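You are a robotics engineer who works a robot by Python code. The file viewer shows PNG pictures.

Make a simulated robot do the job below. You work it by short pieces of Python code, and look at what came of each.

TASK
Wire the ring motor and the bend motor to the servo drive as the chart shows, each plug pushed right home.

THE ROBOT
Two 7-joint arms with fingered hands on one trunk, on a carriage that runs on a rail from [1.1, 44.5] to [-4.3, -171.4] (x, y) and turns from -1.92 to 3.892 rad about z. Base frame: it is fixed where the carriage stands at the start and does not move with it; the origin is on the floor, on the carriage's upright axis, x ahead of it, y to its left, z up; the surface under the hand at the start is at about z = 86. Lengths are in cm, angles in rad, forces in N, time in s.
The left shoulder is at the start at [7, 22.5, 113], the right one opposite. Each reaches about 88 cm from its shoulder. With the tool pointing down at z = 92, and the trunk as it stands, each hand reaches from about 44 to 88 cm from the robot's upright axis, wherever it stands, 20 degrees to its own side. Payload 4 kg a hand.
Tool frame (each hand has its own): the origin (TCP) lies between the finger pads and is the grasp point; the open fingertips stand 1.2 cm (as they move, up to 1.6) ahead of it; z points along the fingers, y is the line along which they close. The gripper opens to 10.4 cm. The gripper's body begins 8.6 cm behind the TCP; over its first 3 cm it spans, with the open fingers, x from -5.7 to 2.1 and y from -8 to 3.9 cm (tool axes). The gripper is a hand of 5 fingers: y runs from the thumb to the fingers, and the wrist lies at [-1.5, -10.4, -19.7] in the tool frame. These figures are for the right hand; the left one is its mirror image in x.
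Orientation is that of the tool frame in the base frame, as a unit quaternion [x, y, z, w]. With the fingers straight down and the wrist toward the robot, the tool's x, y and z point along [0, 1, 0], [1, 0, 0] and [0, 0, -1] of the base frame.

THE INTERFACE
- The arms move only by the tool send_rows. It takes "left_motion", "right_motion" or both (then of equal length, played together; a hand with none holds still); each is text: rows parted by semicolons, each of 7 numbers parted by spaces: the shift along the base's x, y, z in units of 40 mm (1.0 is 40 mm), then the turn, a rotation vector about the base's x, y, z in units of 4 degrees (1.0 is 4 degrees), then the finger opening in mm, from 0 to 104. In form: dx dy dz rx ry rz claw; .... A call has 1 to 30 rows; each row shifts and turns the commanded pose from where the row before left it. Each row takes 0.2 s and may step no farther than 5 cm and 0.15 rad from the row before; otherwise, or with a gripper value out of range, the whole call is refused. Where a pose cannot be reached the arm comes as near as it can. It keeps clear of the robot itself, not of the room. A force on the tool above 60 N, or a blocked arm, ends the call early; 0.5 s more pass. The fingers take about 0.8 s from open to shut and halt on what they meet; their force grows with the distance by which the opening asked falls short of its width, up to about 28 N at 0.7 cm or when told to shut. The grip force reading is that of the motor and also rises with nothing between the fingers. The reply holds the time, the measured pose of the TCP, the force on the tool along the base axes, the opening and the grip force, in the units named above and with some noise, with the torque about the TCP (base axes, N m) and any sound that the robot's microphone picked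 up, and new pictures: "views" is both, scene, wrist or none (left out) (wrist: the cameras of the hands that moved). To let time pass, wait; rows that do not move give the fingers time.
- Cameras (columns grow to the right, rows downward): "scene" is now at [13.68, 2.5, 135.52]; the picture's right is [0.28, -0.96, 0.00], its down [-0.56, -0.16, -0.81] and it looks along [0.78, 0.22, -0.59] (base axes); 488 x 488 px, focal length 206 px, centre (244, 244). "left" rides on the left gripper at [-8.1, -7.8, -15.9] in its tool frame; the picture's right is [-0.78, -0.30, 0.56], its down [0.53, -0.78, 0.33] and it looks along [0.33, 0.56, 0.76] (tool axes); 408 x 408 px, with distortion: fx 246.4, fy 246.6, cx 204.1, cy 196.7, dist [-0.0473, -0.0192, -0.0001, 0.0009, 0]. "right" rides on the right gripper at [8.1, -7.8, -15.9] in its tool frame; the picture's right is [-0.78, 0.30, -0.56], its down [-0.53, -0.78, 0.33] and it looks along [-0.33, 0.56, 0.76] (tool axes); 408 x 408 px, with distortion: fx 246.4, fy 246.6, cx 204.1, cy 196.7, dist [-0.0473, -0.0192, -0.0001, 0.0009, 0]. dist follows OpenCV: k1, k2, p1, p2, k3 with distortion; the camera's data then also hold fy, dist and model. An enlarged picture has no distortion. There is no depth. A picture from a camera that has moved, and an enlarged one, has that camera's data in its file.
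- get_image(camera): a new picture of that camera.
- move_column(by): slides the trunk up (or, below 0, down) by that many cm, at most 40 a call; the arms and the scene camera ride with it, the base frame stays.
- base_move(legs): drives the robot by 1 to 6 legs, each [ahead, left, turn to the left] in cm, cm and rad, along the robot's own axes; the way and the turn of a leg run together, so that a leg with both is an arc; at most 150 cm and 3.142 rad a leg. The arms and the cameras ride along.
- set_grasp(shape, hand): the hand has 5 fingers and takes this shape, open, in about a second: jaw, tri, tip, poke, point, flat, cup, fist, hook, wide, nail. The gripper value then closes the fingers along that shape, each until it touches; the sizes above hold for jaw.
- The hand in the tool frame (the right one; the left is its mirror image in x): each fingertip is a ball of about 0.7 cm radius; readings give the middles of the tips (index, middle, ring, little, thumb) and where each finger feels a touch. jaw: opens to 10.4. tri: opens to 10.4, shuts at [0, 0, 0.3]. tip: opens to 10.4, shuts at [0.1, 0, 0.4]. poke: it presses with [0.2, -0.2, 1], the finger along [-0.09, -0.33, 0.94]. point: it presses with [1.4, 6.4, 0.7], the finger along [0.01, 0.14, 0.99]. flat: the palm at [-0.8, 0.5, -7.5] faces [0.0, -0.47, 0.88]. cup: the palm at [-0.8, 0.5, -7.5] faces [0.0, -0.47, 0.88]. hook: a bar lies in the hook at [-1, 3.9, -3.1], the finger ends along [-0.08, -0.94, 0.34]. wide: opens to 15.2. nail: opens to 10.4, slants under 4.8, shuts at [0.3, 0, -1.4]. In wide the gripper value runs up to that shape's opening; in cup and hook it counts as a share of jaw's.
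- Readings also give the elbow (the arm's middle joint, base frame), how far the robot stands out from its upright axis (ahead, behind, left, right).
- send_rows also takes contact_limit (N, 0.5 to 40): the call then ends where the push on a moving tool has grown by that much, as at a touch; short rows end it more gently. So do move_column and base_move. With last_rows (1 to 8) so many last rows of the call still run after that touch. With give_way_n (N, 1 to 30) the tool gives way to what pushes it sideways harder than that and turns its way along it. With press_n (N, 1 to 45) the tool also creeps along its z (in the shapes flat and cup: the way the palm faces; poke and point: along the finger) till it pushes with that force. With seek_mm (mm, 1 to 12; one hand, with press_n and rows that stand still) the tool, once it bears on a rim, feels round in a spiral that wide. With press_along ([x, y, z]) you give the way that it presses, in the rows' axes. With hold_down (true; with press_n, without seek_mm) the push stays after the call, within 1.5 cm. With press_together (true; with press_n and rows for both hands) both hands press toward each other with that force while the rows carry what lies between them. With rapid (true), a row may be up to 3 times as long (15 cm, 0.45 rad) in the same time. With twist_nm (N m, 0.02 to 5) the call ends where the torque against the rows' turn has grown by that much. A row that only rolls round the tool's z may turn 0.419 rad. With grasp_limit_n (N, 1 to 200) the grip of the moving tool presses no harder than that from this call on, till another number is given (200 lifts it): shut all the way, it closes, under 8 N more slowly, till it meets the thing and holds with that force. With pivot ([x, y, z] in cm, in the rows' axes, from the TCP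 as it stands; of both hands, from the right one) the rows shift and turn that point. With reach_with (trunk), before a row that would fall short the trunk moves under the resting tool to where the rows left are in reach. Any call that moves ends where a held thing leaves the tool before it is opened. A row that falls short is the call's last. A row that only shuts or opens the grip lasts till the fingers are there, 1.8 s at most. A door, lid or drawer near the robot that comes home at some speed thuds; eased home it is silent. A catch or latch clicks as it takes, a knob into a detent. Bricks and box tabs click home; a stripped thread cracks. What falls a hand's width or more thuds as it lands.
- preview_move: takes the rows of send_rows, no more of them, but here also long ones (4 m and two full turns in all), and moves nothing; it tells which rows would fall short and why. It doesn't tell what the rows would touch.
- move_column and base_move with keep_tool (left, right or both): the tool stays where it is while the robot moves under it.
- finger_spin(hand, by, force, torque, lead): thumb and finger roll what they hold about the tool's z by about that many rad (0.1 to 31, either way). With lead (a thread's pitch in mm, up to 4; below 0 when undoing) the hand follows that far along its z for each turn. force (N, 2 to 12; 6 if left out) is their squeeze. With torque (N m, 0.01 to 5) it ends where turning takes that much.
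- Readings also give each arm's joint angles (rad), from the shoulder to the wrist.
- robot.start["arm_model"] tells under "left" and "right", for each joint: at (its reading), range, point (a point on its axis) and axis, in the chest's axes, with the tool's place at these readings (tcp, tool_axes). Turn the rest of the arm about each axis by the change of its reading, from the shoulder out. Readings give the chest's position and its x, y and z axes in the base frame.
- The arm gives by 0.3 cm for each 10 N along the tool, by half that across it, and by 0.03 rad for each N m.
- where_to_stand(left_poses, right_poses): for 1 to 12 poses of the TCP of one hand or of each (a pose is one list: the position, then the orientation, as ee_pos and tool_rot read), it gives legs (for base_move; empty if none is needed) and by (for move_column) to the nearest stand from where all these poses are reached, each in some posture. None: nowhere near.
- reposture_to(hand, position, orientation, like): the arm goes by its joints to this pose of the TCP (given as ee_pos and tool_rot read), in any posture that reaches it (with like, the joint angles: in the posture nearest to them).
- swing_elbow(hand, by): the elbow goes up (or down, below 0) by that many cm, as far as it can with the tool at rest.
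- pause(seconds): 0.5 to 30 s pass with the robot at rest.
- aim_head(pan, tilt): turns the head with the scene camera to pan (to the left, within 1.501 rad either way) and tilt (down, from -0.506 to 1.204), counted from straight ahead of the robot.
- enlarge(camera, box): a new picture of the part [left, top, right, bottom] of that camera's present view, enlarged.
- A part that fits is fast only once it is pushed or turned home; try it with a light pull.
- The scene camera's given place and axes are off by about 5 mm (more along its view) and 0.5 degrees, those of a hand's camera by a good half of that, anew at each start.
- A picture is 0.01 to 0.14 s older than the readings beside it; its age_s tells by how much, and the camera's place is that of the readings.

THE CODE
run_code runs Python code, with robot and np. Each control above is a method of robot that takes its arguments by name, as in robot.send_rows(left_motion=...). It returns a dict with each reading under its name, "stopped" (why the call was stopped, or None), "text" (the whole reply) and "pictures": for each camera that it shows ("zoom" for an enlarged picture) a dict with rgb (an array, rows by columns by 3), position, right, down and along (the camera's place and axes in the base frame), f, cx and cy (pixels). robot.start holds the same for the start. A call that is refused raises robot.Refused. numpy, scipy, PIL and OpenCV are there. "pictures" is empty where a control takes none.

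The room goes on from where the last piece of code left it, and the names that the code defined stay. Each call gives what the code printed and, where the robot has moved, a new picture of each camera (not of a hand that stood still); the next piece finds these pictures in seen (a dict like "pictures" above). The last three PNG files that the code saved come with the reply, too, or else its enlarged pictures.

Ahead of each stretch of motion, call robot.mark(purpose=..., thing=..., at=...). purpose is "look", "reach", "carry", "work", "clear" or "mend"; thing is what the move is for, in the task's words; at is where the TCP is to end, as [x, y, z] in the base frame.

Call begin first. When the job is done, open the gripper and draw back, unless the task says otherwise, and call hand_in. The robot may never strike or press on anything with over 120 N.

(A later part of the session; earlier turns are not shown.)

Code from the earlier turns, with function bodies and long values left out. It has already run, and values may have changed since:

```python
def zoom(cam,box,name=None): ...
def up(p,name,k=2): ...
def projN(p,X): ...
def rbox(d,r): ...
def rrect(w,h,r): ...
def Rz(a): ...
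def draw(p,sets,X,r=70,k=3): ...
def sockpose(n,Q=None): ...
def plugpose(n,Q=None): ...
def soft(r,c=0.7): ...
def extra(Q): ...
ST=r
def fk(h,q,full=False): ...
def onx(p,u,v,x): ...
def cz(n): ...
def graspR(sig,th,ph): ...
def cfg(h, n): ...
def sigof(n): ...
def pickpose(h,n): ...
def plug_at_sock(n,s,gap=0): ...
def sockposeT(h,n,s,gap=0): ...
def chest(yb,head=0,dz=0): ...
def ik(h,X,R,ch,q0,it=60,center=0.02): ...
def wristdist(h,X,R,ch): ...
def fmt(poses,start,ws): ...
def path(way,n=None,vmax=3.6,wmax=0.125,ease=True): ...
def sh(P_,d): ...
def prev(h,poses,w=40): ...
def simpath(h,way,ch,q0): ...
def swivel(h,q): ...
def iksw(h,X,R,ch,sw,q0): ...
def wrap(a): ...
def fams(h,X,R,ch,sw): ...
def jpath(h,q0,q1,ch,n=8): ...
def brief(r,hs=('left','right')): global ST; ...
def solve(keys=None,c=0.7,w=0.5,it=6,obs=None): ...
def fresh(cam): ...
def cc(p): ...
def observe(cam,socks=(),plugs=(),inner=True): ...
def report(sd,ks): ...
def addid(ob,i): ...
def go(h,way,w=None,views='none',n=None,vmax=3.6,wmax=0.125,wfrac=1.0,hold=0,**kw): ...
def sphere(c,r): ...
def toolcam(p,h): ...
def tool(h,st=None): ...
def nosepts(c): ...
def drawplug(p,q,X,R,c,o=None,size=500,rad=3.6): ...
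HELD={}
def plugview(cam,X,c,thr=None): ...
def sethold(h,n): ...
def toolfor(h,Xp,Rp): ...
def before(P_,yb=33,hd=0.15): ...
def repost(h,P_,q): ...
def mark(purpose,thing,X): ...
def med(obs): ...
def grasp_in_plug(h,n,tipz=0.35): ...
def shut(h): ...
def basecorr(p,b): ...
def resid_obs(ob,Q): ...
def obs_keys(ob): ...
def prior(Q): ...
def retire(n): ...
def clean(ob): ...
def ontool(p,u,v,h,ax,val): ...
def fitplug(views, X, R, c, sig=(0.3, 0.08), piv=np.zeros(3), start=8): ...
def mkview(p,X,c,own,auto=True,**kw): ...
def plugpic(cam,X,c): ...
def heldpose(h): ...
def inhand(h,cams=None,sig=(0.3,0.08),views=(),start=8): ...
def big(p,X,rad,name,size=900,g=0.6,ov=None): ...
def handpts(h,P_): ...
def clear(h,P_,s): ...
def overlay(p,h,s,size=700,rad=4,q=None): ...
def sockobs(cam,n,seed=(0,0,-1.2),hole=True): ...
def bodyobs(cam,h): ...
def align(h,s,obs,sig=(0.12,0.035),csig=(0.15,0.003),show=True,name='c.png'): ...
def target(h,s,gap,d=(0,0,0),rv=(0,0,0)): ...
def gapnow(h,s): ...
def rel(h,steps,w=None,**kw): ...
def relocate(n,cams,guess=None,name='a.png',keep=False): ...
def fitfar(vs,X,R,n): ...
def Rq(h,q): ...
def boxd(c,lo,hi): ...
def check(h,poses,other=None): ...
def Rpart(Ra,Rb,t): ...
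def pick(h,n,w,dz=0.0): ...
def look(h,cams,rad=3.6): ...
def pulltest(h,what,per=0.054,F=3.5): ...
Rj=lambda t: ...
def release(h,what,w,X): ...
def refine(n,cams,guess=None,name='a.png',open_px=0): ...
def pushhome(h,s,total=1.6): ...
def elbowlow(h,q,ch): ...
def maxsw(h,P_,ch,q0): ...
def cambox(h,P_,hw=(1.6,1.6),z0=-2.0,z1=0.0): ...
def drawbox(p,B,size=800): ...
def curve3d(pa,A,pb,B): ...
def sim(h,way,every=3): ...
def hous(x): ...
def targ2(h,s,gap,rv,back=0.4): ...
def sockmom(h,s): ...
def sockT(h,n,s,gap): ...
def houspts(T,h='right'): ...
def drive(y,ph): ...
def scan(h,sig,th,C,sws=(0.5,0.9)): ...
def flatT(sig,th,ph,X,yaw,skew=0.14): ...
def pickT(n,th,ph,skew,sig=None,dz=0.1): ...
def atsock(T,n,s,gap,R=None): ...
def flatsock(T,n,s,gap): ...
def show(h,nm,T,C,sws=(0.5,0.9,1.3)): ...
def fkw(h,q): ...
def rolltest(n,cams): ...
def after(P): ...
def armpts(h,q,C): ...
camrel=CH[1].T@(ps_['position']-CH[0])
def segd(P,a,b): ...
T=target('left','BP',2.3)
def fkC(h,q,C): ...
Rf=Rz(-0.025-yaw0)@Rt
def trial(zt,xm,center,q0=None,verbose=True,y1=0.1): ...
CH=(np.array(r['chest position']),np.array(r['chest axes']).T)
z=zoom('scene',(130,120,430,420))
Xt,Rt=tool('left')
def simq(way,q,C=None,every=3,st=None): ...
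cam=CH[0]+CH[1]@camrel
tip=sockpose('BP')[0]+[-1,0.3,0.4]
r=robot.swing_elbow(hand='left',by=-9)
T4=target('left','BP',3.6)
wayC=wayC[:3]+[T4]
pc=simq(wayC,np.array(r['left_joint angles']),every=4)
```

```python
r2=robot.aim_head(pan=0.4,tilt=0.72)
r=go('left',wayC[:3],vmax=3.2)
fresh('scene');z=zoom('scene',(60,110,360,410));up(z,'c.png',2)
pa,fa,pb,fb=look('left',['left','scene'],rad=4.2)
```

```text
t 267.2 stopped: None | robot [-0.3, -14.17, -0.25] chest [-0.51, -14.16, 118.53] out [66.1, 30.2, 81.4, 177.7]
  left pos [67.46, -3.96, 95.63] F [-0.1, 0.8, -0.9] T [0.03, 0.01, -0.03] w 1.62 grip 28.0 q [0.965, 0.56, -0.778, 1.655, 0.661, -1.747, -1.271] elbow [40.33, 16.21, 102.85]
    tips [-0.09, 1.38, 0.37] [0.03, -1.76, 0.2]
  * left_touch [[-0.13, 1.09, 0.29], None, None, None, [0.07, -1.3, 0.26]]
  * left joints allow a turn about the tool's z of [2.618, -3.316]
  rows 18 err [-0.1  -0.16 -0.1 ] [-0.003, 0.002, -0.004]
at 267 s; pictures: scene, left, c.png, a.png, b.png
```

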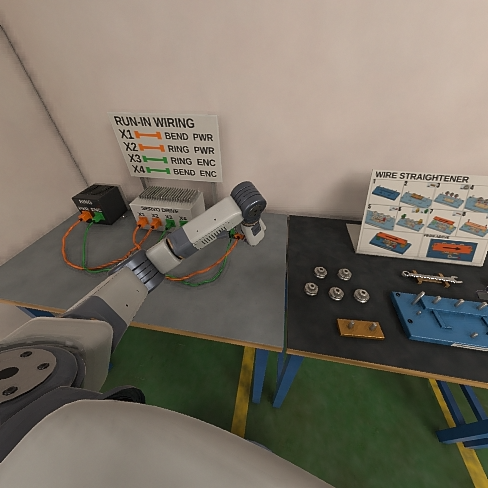

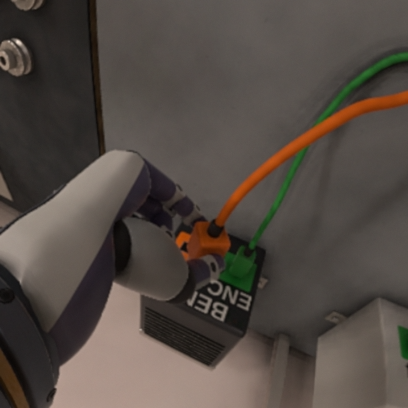

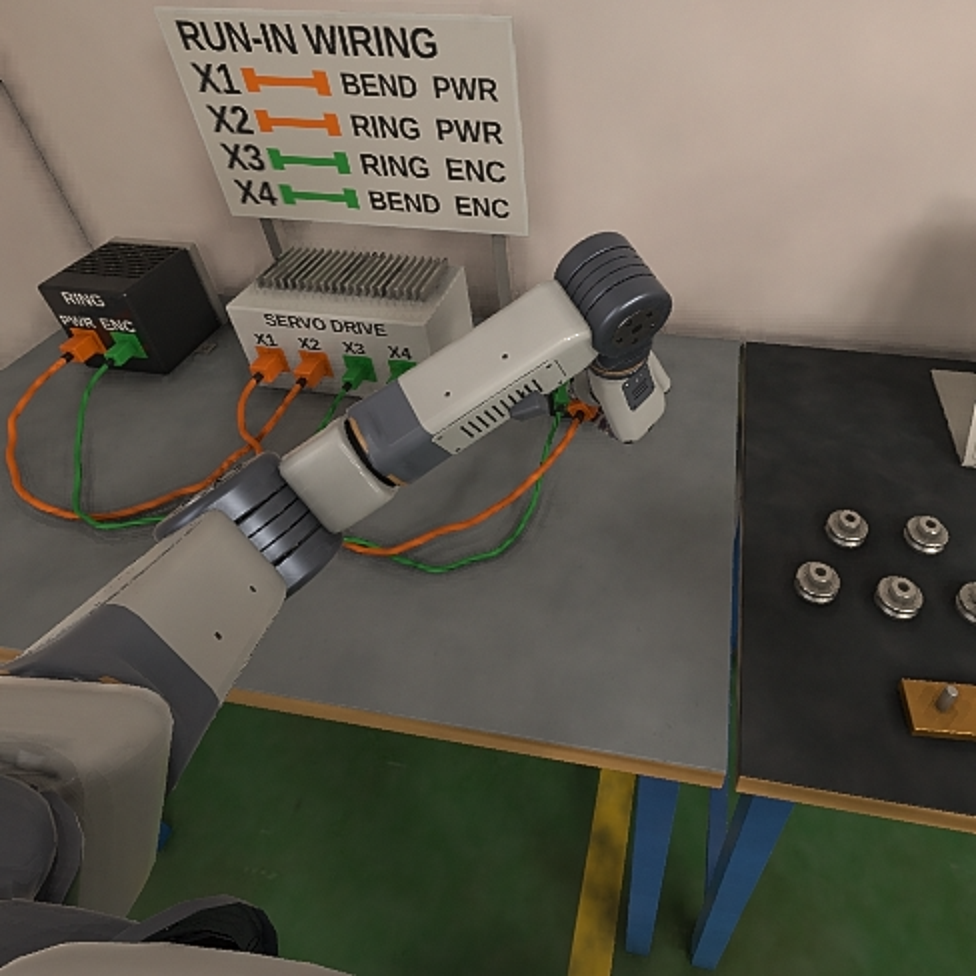

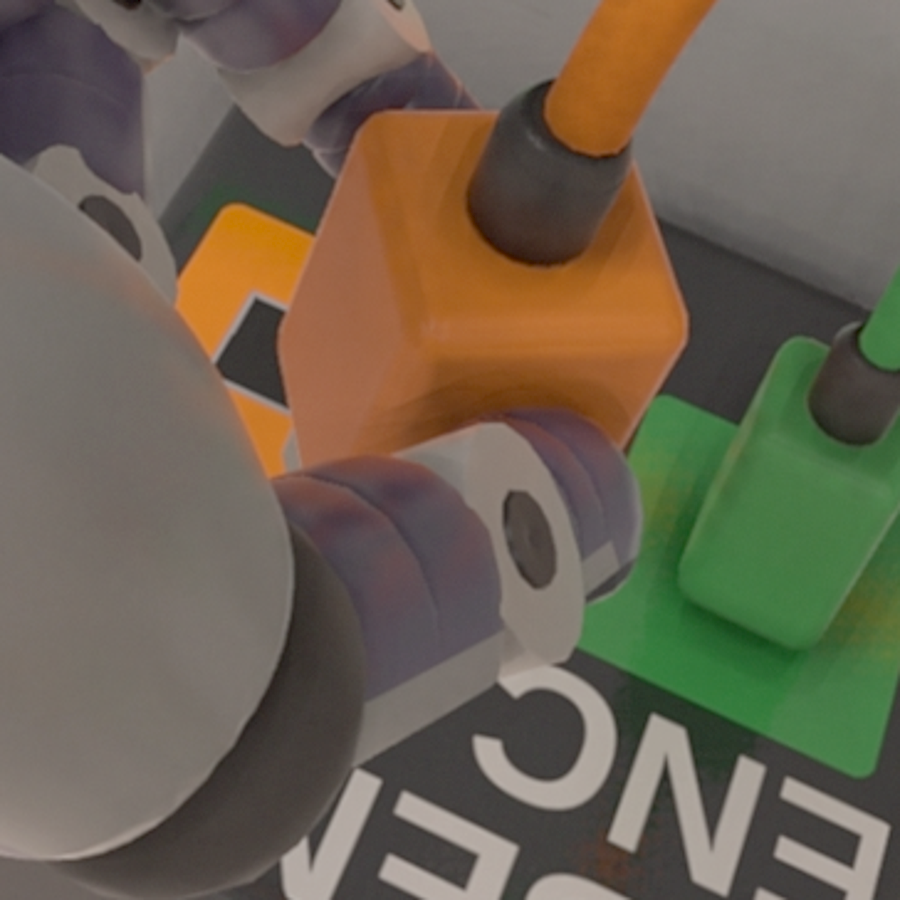

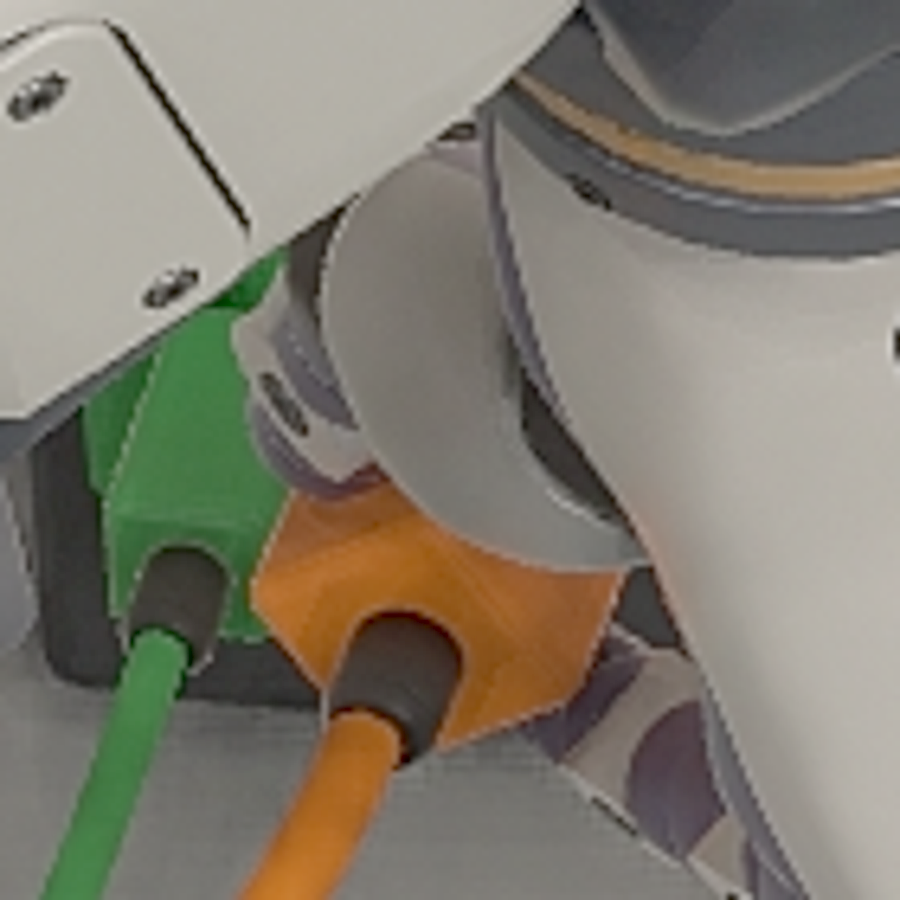

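```python
obs=[(pa,'body',0,fa([(400,111),(480,112),(645,187),(670,265),(685,312),(672,365),(630,440),(354,142),(320,230),(284,322),(284,390),(298,460)]),True),
(pa,'sq','BP',fa([(200,243),(180,279),(260,211),(305,231),(248,430),(268,470)]),True),
(pa,'hole','BP',fa([(234,325),(272,300),(240,392),(275,407)]),True),
(pa,'sq','BE',fa([(650,412),(632,455),(690,403),(735,422),(590,651),(700,702),(840,768),(880,740),(893,680)]),True),
(pb,'body',0,fb([(283,510),(259,568),(266,622),(315,688),(460,742),(550,712),(590,665),(618,590)]),True)]
align('left','BP',obs,sig=(0.15,0.08));print(HELD['left'])
T=target('left','BP',2.5);check('left',[T,target('left','BP',-0.6)]);print(T)
pc=simq([(np.array([69.5,-6,92.6]),Rpart(tool('left')[1],T[1],0.8)),T],np.array(ST['left_joint angles']))
```

```text
nose tip in socket frame [-5.08  2.08  4.95] +- [0.09 0.05 0.1 ] turn(deg, socket axes) [-34.2   -1.54  -4.41]
 in-hand change [-0.13  0.   -0.01] [-0.65 -4.71  0.25] {'left': [-0.113, 0.288, -0.434, 0.005, -0.001, -0.012], 'scene': [-0.01, -0.035, -0.012, 0.001, -0.0, -0.0]}
 hand offset (apparent - true) [ 0.12 -0.06 -0.44]
('O2L', array([ 0.25, -0.27,  0.61]), array([[ 0.81, -0.02,  0.58],
       [-0.12, -0.98,  0.14],
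       [ 0.57, -0.18, -0.8 ]]))
{'table': (1.3, 'row', 1, 'pt', 2), 'drive': (22.1, 'row', 1, 'pt', 12), 'ring': (61.8, 'row', 1, 'pt', 12), 'bend': (0.2, 'row', 1, 'pt', 12), 'X3': (31.0, 'row', 0, 'pt', 12), 'X3cab': (31.5, 'row', 0, 'pt', 12), 'X2': (36.7, 'row', 0, 'pt', 12), 'X2cab': (37.5, 'row', 0, 'pt', 12), 'RP': (69.7, 'row', 0, 'pt', 12), 'RPcab': (70.5, 'row', 0, 'pt', 12), 'RE': (64.0, 'row', 0, 'pt', 12), 'REcab': (64.5, 'row', 0, 'pt', 12), 'X4': (25.0, 'row', 0, 'pt', 12), 'X4cab': (25.5, 'row', 0, 'pt', 12), 'BE': (4.1, 'row', 0, 'pt', 12), 'BEcab': (4.5, 'row', 0, 'pt', 12), 'X1': (42.7, 'row', 0, 'pt', 12), 'X1cab': (43.5, 'row', 0, 'pt', 12)}
(array([71.13, -6.55, 90.38]), array([[ 0.79, -0.12,  0.6 ],
       [-0.61, -0.12,  0.78],
       [-0.02, -0.99, -0.17]]))
    2 [68. -5. 94.] [ 1.06  0.42 -0.99  1.47  0.48 -1.87 -1.29] 0.0 [ 42.  11. 104.] 96
    5 [71. -7. 90.] [ 1.12  0.23 -1.18  1.07  0.33 -1.83 -1.34] 0.0 [ 43.   4. 105.] 97
at 267 s; pictures: c.png
```

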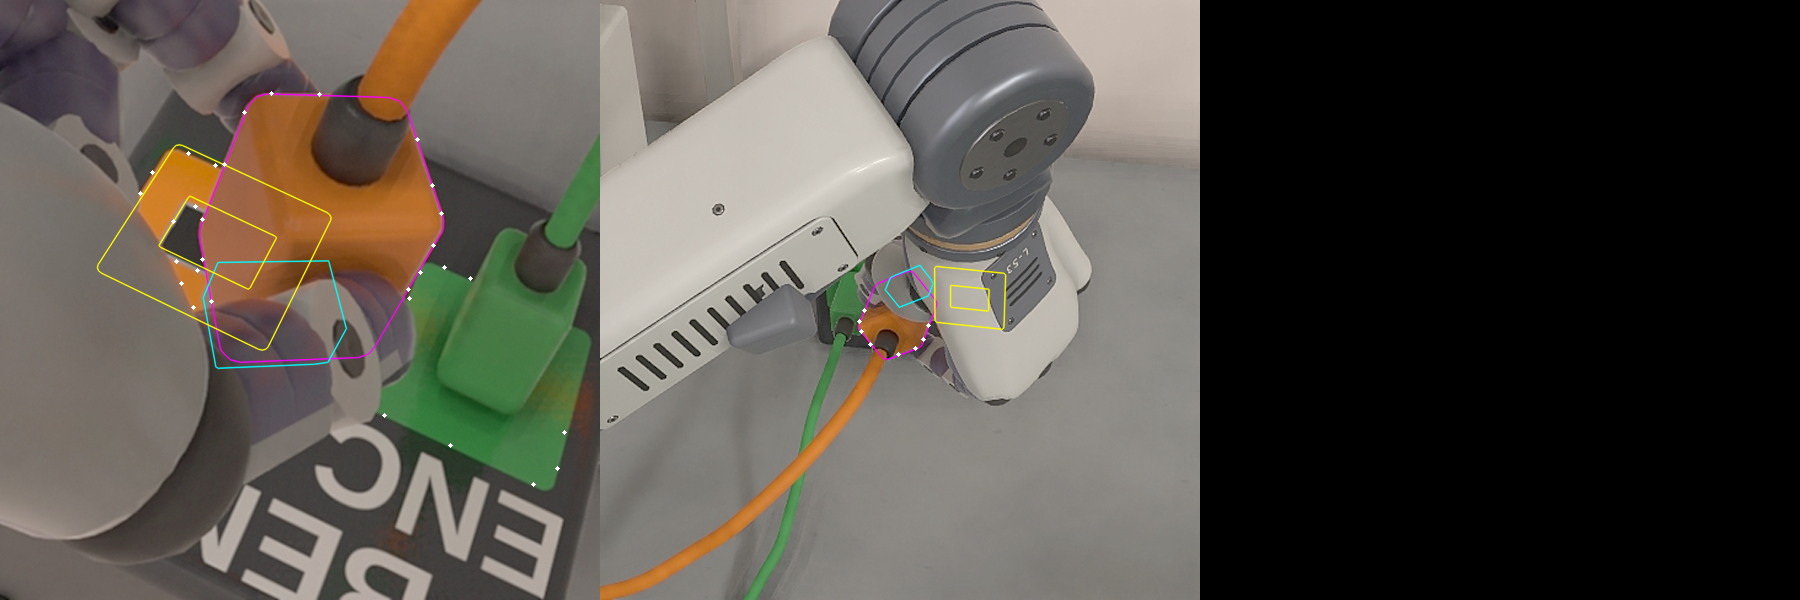

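```python
obs[1]=(pa,'sq','BP',fa([(200,243),(180,279),(260,211),(305,231)]),True)
align('left','BP',obs,sig=(0.15,0.08));print(HELD['left'])
T=target('left','BP',2.5);check('left',[T,target('left','BP',-0.6)]);print(T)
```

```text
nose tip in socket frame [-4.99  2.07  4.72] +- [0.09 0.05 0.1 ] turn(deg, socket axes) [-33.57  -1.78  -4.81]
 in-hand change [-0.03  0.02  0.02] [ 0.02  0.09 -0.02] {'left': [-0.007, 0.089, -0.126, -0.002, -0.0, 0.0], 'scene': [-0.004, 0.006, -0.008, -0.0, -0.0, -0.0]}
 hand offset (apparent - true) [-0.   -0.06 -0.17]
('O2L', array([ 0.24, -0.28,  0.58]), array([[ 0.81, -0.02,  0.58],
       [-0.12, -0.98,  0.14],
       [ 0.57, -0.18, -0.8 ]]))
{'table': (1.6, 'row', 1, 'pt', 2), 'drive': (22.1, 'row', 1, 'pt', 12), 'ring': (61.8, 'row', 1, 'pt', 12), 'bend': (0.2, 'row', 1, 'pt', 12), 'X3': (31.0, 'row', 0, 'pt', 12), 'X3cab': (31.5, 'row', 0, 'pt', 12), 'X2': (36.7, 'row', 0, 'pt', 12), 'X2cab': (37.5, 'row', 0, 'pt', 12), 'RP': (69.7, 'row', 0, 'pt', 12), 'RPcab': (70.4, 'row', 0, 'pt', 12), 'RE': (64.0, 'row', 0, 'pt', 12), 'REcab': (64.4, 'row', 0, 'pt', 12), 'X4': (25.0, 'row', 0, 'pt', 12), 'X4cab': (25.5, 'row', 0, 'pt', 12), 'BE': (4.1, 'row', 1, 'pt', 12), 'BEcab': (4.5, 'row', 0, 'pt', 12), 'X1': (42.7, 'row', 0, 'pt', 12), 'X1cab': (43.5, 'row', 0, 'pt', 12)}
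(array([71.04, -6.54, 90.63]), array([[ 0.8 , -0.13,  0.59],
       [-0.61, -0.13,  0.78],
       [-0.02, -0.98, -0.18]]))
at 267 s; pictures: c.png
```

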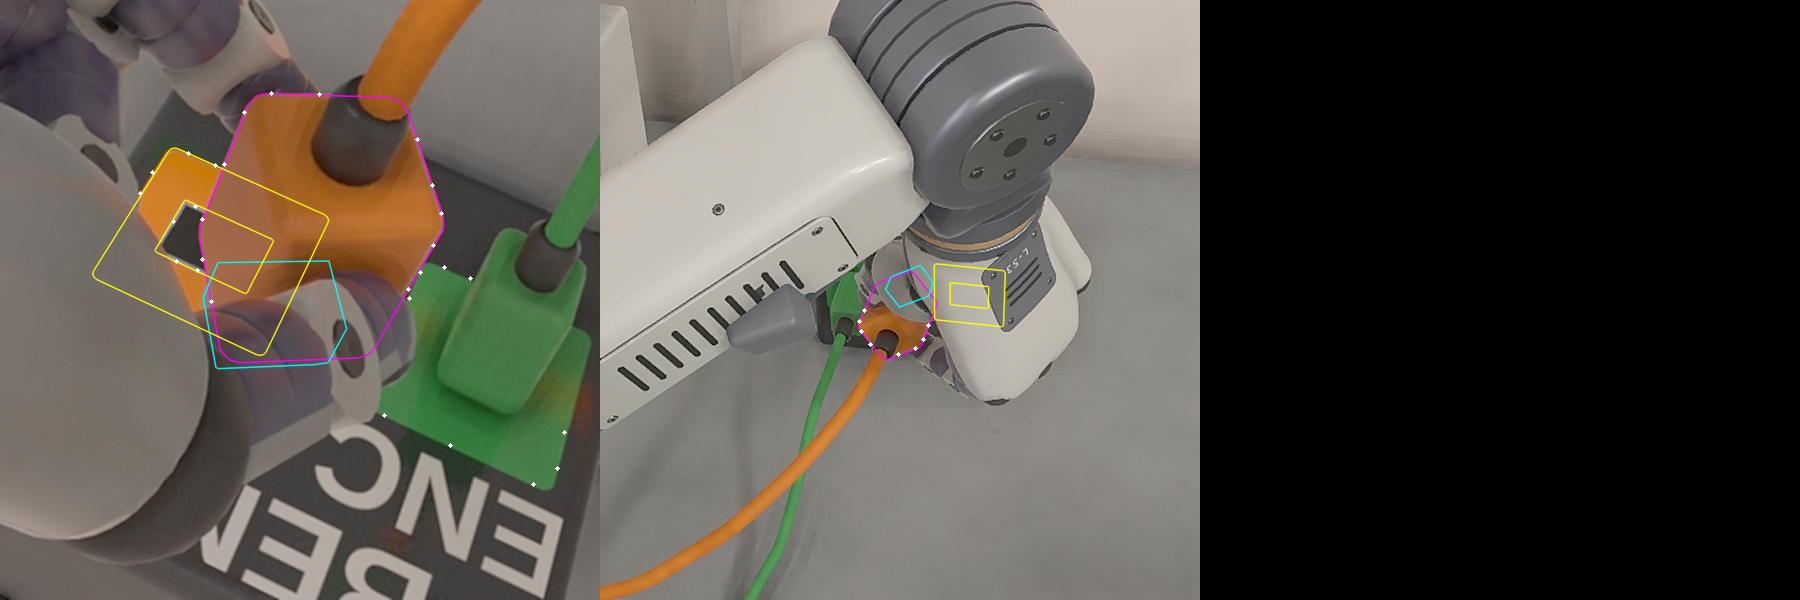

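```python
way=[(np.array([69.5,-6,92.6]),Rpart(tool('left')[1],T[1],0.8)),T]
ps=path([tool('left')]+way,vmax=2.0);prev('left',ps+[target('left','BP',-2)],0)
r=go('left',way,vmax=2.0)
pa,fa,pb,fb=look('left',['left','scene'],rad=5.2)
```

```text
left every row is in reach
left fingertips at the last pose, as now bent (base frame): [[75.7, -6.5, 89.4], [73.0, -11.8, 92.1], [74.0, -13.2, 92.5], [74.6, -14.3, 92.7], [76.1, -6.2, 92.6]]
t 269.2 stopped: None | robot [-0.3, -14.17, -0.25] chest [-0.53, -14.14, 118.53] out [70.8, 30.2, 81.4, 177.7]
  left pos [71.21, -6.43, 90.82] F [-0.4, 0.6, -0.6] T [0.0, -0.03, -0.07] w 1.62 grip 28.1 q [1.121, 0.237, -1.168, 1.082, 0.339, -1.836, -1.34] elbow [42.97, 4.65, 104.81]
    tips [-0.09, 1.38, 0.37] [0.03, -1.76, 0.2]
  * left_touch [[-0.07, 1.1, 0.24], None, None, None, [0.04, -1.3, 0.33]]
  * left joints allow a turn about the tool's z of [0.698, -3.316]
  rows 7 err [-0.11  0.25 -0.08] [0.001, -0.004, -0.002]
at 270 s; pictures: scene, left, a.png, b.png
```

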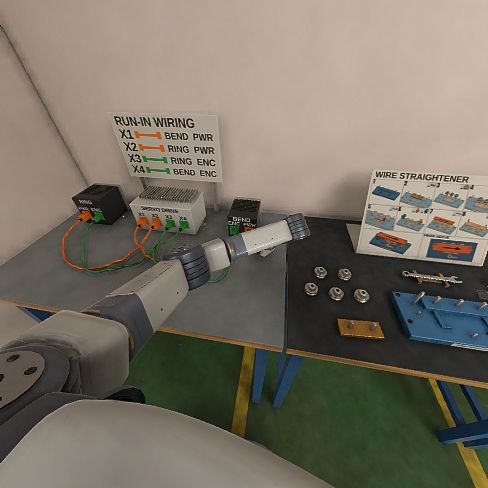

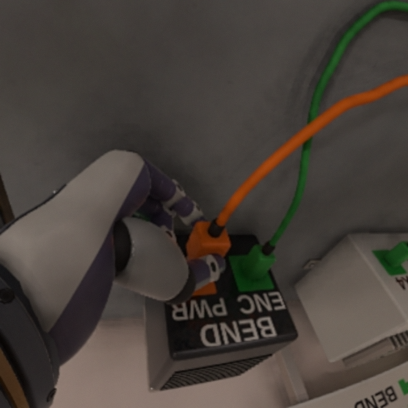

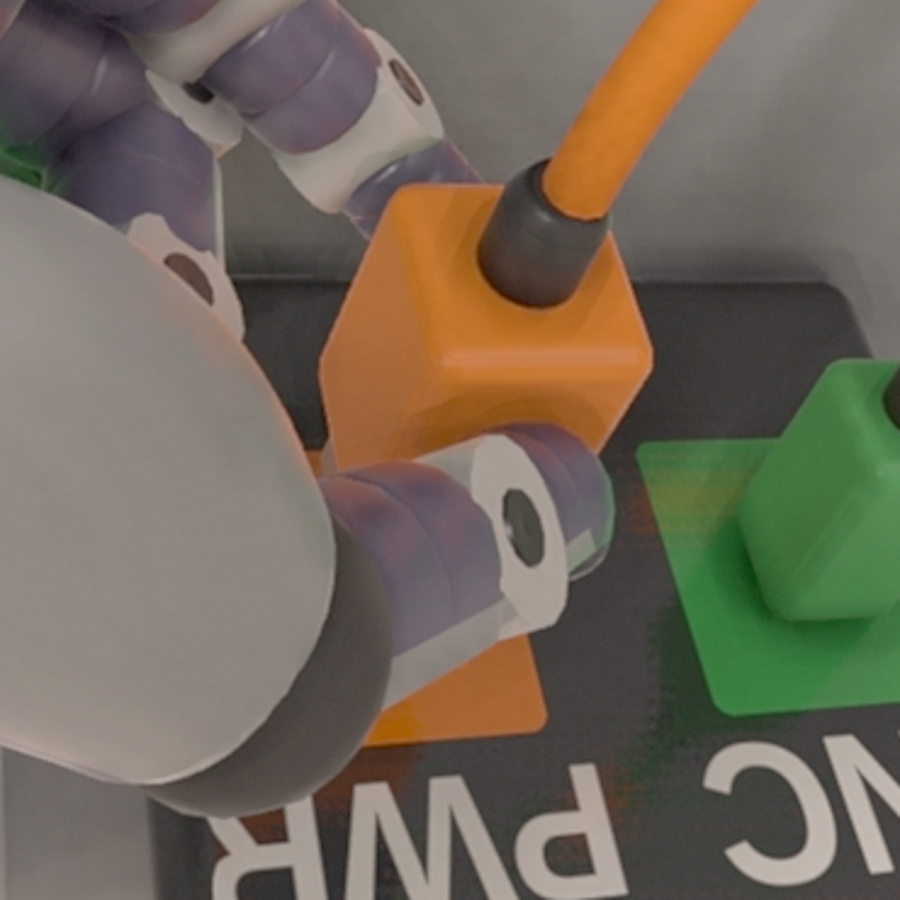

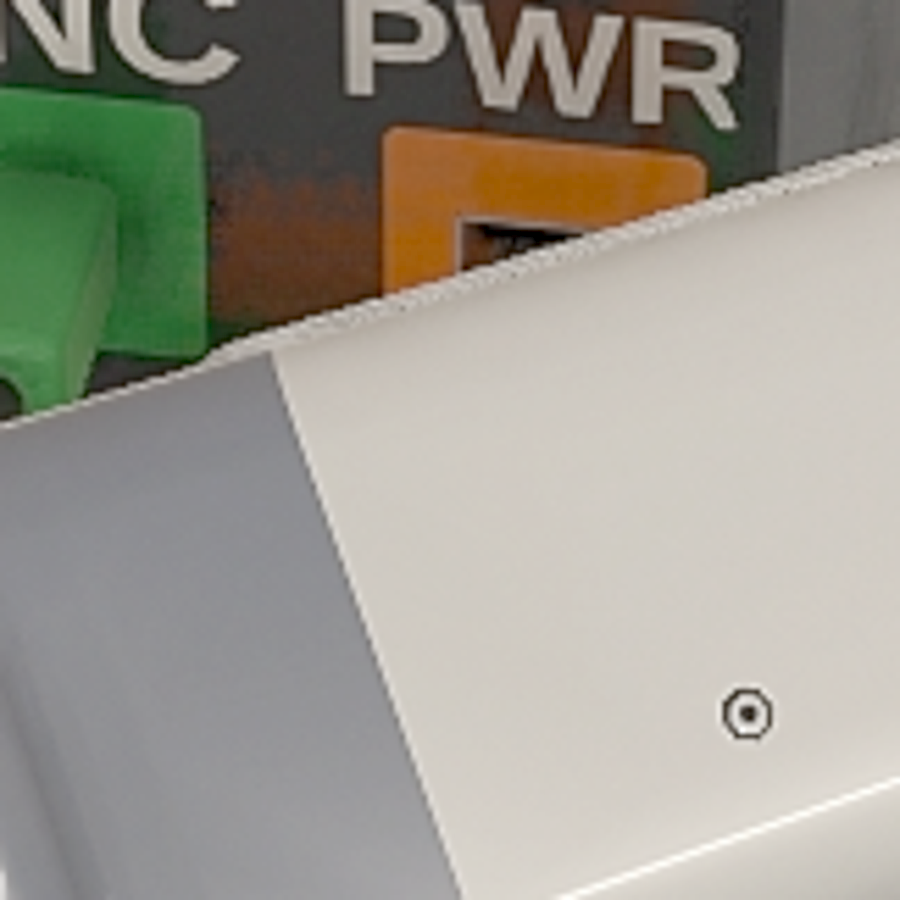

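```python
mark('look','nose of the orange plug at BEND PWR',tool('left')[0])
r=robot.swing_elbow(hand='left',by=-5.5);brief(r,['left']);print(elbowlow('left',np.array(r['left_joint angles']),CH))
pa,fa,pb,fb=look('left',['left','scene'],rad=5.2)
```

```text
t 270.8 stopped: None | robot [-0.3, -14.17, -0.25] chest [-0.24, -14.06, 118.62] out [70.8, 30.2, 81.4, 177.7]
  left pos [71.2, -6.42, 90.82] F [-1.0, 0.6, 0.1] T [0.06, -0.06, -0.01] w 1.62 grip 27.7 q [0.929, 0.105, -0.731, 1.084, -0.124, -1.861, -1.595] elbow [39.67, 1.35, 99.45]
    tips [-0.09, 1.38, 0.37] [0.03, -1.76, 0.2]
  * left_touch [[-0.06, 1.07, 0.33], None, None, None, [0.01, -1.29, 0.28]]
(array([39.75,  1.35, 99.4 ]), np.float64(91.44622268454287))
at 271 s; pictures: scene, a.png, b.png
```

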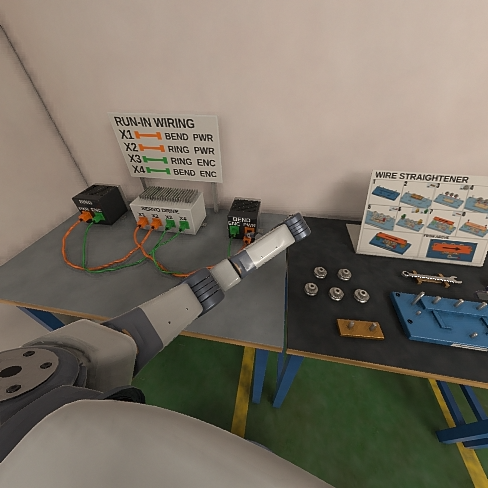

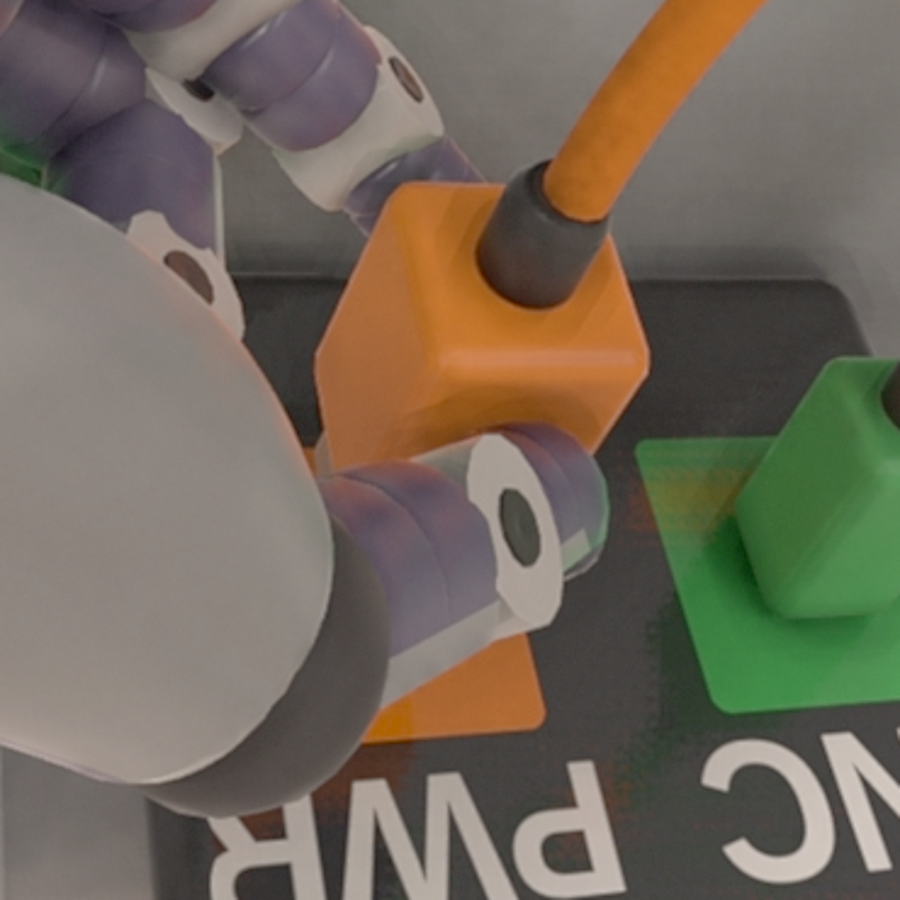

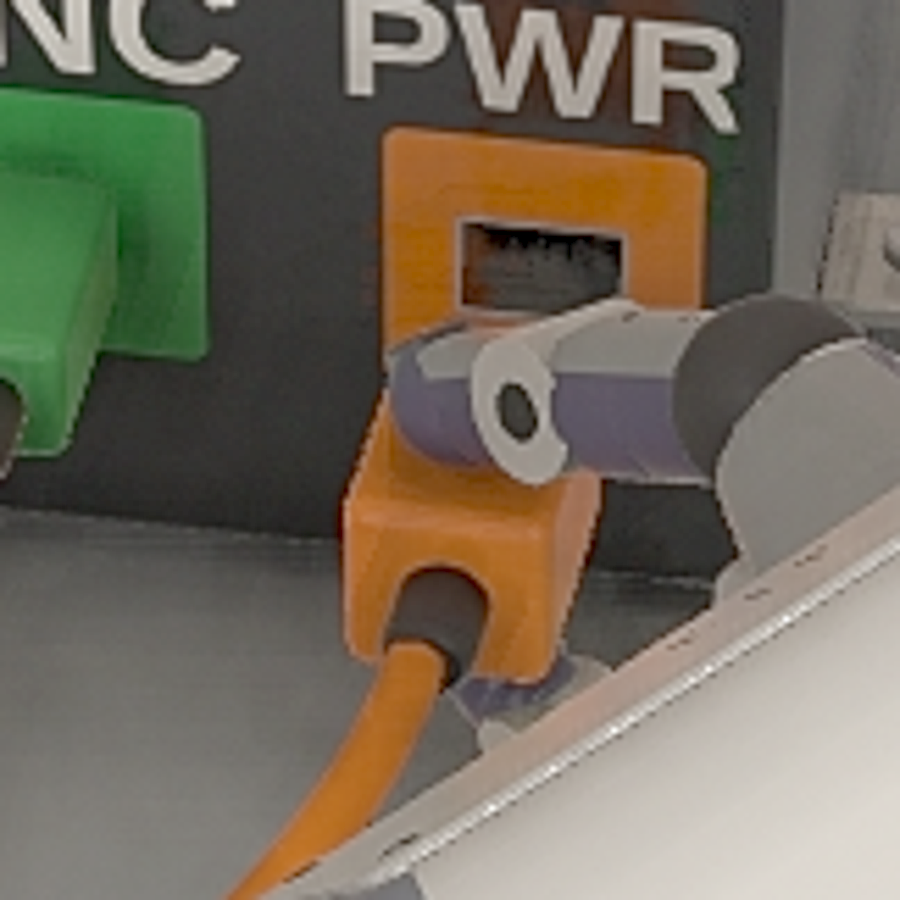

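```python
obs=[(pa,'body',0,fa([(420,182),(490,183),(617,260),(635,315),(647,355),(635,400),(598,452),(385,207),(355,275),(319,352),(320,410),(330,465)]),True),
(pa,'sq','BP',fa([(380,741),(450,737),(520,732),(541,700),(528,645),(308,448)]),True),
(pa,'sq','BE',fa([(660,438),(760,436),(640,470),(675,590),(708,690),(745,712),(880,702)]),True),
(pb,'body',0,fb([(382,405),(365,455),(347,498),(343,560),(345,630),(367,657),(480,674),(525,682),(557,658),(578,590),(600,510)]),True),
(pb,'sq','BP',fb([(420,127),(550,140),(680,153),(706,190),(703,290),(383,160),(383,260),(384,340)]),True),
(pb,'hole','BP',fb([(480,217),(560,224),(615,229),(627,270),(456,250),(456,300)]),True),
(pb,'sq','BE',fb([(60,93),(170,104),(205,150),(207,320),(130,354),(180,360)]),True)]
align('left','BP',obs,sig=(0.15,0.05));print(HELD['left']);check('left',[target('left','BP',-0.6)])
```

```text
nose tip in socket frame [-1.42  0.01 -0.17] +- [0.07 0.04 0.09] turn(deg, socket axes) [ 0.59  1.21 -1.91]
 in-hand change [-0.09  0.1   0.08] [ 0.53 -1.84 -1.36] {'left': [0.01, 0.05, 0.024, -0.002, 0.001, 0.0], 'scene': [-0.021, 0.024, 0.057, -0.0, -0.0, 0.001]}
 hand offset (apparent - true) [-0.07 -0.03 -0.06]
('O2L', array([ 0.22, -0.35,  0.43]), array([[ 0.83,  0.  ,  0.56],
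       [-0.09, -0.98,  0.15],
       [ 0.55, -0.18, -0.82]]))
{'table': (1.5, 'row', 0, 'pt', 2), 'drive': (22.0, 'row', 0, 'pt', 12), 'ring': (61.7, 'row', 0, 'pt', 12), 'bend': (0.3, 'row', 0, 'pt', 12), 'X3': (30.9, 'row', 0, 'pt', 12), 'X3cab': (31.4, 'row', 0, 'pt', 12), 'X2': (36.6, 'row', 0, 'pt', 12), 'X2cab': (37.4, 'row', 0, 'pt', 12), 'RP': (69.6, 'row', 0, 'pt', 12), 'RPcab': (70.4, 'row', 0, 'pt', 12), 'RE': (63.9, 'row', 0, 'pt', 12), 'REcab': (64.4, 'row', 0, 'pt', 12), 'X4': (24.9, 'row', 0, 'pt', 12), 'X4cab': (25.5, 'row', 0, 'pt', 12), 'BE': (3.9, 'row', 0, 'pt', 12), 'BEcab': (4.8, 'row', 0, 'pt', 12), 'X1': (42.6, 'row', 0, 'pt', 12), 'X1cab': (43.4, 'row', 0, 'pt', 12)}
at 271 s; pictures: c.png
```

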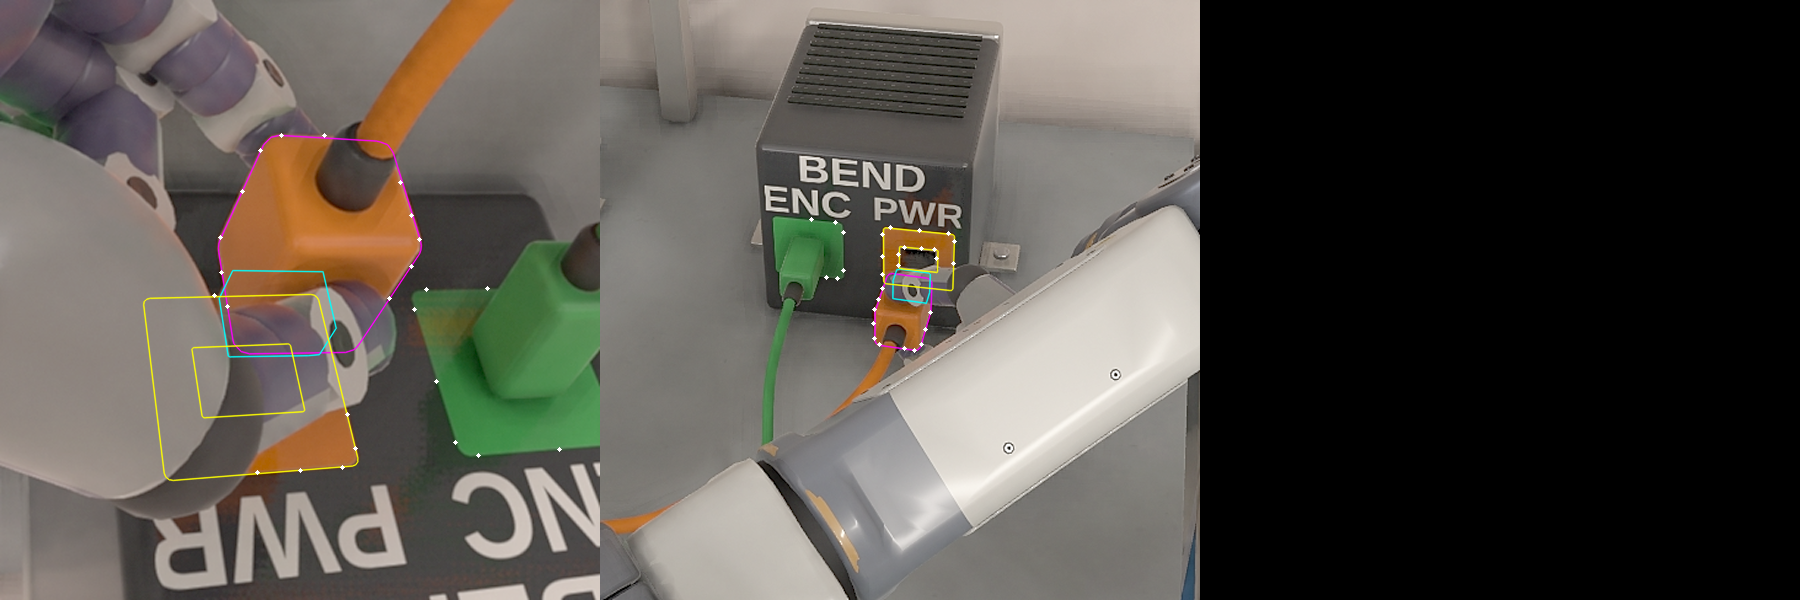

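```python
way=[target('left','BP',1.7,d=(0,0,0.06)),target('left','BP',0.35,d=(0,0,0.06))]
prev('left',path([tool('left')]+way,n=8)+[target('left','BP',-1.8,d=(0,0,0.8))],0)
mark('work','push orange plug into BEND PWR',target('left','BP',0)[0])
r=go('left',way,n=8,contact_limit=8,hold=2);gapnow('left','BP');sockmom('left','BP')
pa,fa,pb,fb=look('left',['left','scene'],rad=5.2)
```

```text
left every row is in reach
left fingertips at the last pose, as now bent (base frame): [[75.7, -6.6, 90.3], [73.1, -12.0, 93.0], [74.1, -13.4, 93.4], [74.8, -14.4, 93.6], [76.0, -6.3, 93.5]]
t 273.1 stopped: None | robot [-0.3, -14.17, -0.25] chest [-0.4, -14.15, 118.56] out [73.1, 30.2, 81.4, 177.7]
  left pos [73.06, -6.56, 91.0] F [-7.2, 0.2, 0.6] T [0.05, -0.04, -0.03] w 1.63 grip 28.0 q [0.998, 0.059, -0.724, 0.916, -0.127, -1.785, -1.564] elbow [40.51, -0.5, 101.22]
    tips [-0.06, 1.49, 0.37] [-0.18, -1.77, 0.25]
  * left_mean force [-6.36, 0.98, -0.84]
  * left_touch [[-0.03, 1.18, 0.33], None, None, None, [-0.09, -1.3, 0.28]]
  * right_mean force [0.56, 0.06, -0.14]
  * left joints allow a turn about the tool's z of [0.349, -3.142]
  rows 10 err [-0.01  0.02  0.05] [0.003, 0.004, 0.004]
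  nose tip (in, left, up) [0.84 0.03 0.09]
  F [-6.36  0.98 -0.84] moment at nose [ 0.05 -0.05 -0.07]
at 273 s; pictures: scene, left, a.png, b.png
```

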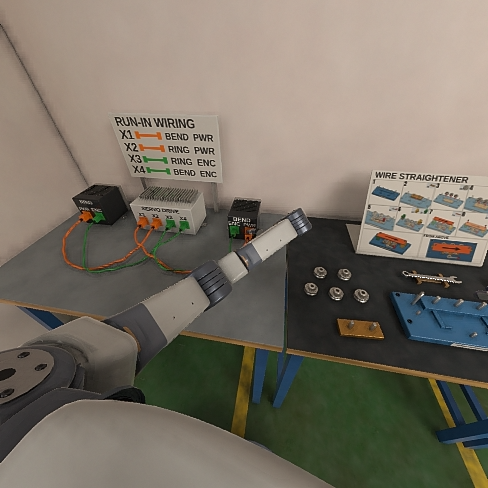

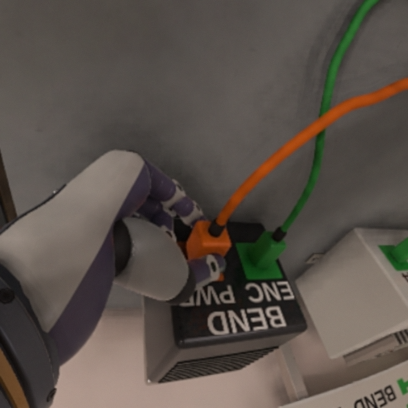

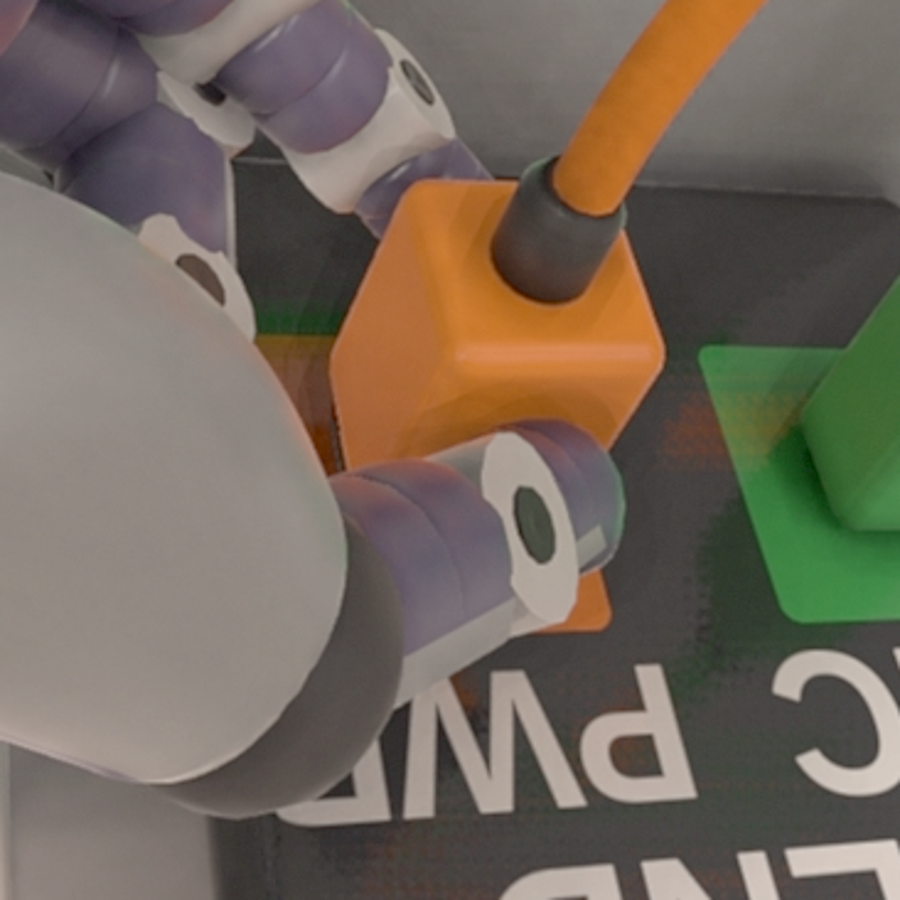

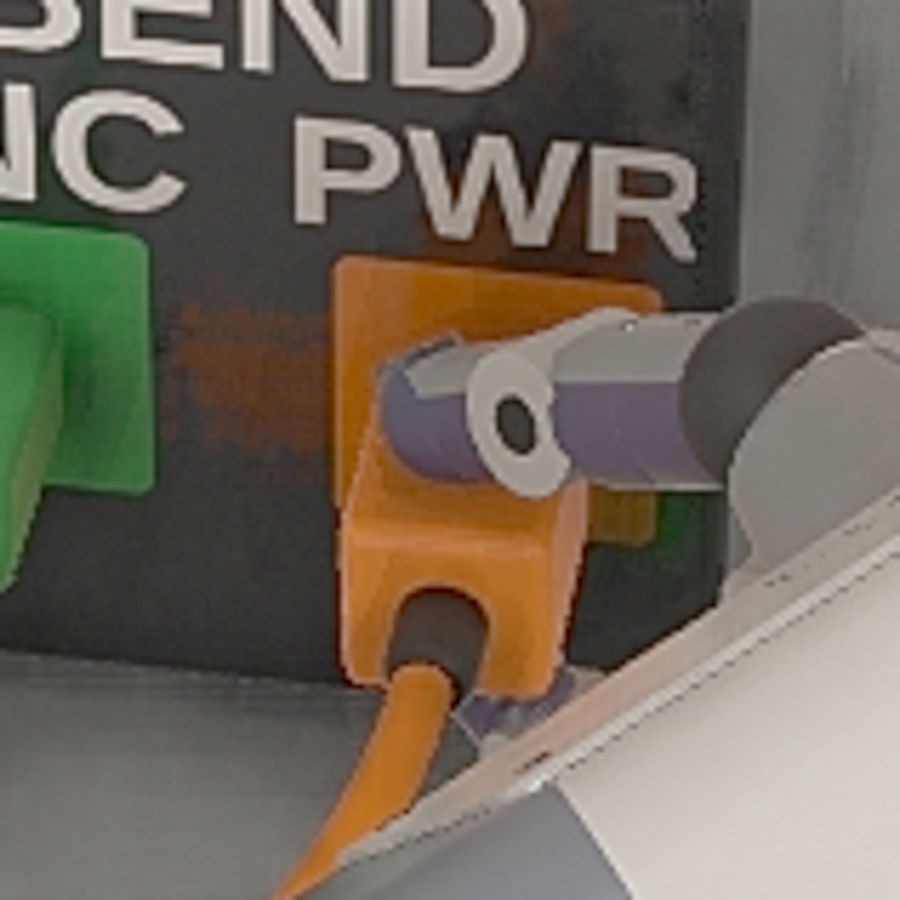

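```python
tot=1.6
steps=[(tot*0.16,0,0.02)]*2+[(tot*0.16,0,0.06)]*2+[(tot*0.12,0,0.08)]*3+[(0,0,0)]*2
r=rel('left',steps,contact_limit=24);gapnow('left','BP');sockmom('left','BP')
pa,fa,pb,fb=look('left',['left','scene'],rad=5.2)
```

```text
t 275.1 stopped: None | robot [-0.3, -14.17, -0.25] chest [-0.55, -14.11, 118.62] out [74.0, 30.2, 81.4, 177.7]
  left pos [74.17, -6.62, 91.22] F [-20.2, 1.4, -5.2] T [0.12, 0.16, 0.03] w 1.68 grip 27.9 q [1.038, 0.035, -0.721, 0.82, -0.119, -1.747, -1.573] elbow [41.08, -1.53, 102.56]
    tips [-0.12, 1.72, 0.44] [-0.37, -1.51, 0.23]
  * left_mean force [-20.39, 0.73, -5.18]
  * left_touch [[-0.13, 1.25, 0.43], None, None, None, [-0.32, -1.06, 0.3]]
  * right_mean force [0.03, -0.15, 0.1]
  * left joints allow a turn about the tool's z of [0.349, -2.967]
  * heard snap
  nose tip (in, left, up) [ 1.79 -0.02  0.27]
  F [-20.39   0.73  -5.18] moment at nose [ 0.13  0.04 -0.04]
at 275 s; pictures: scene, left, a.png, b.png
```

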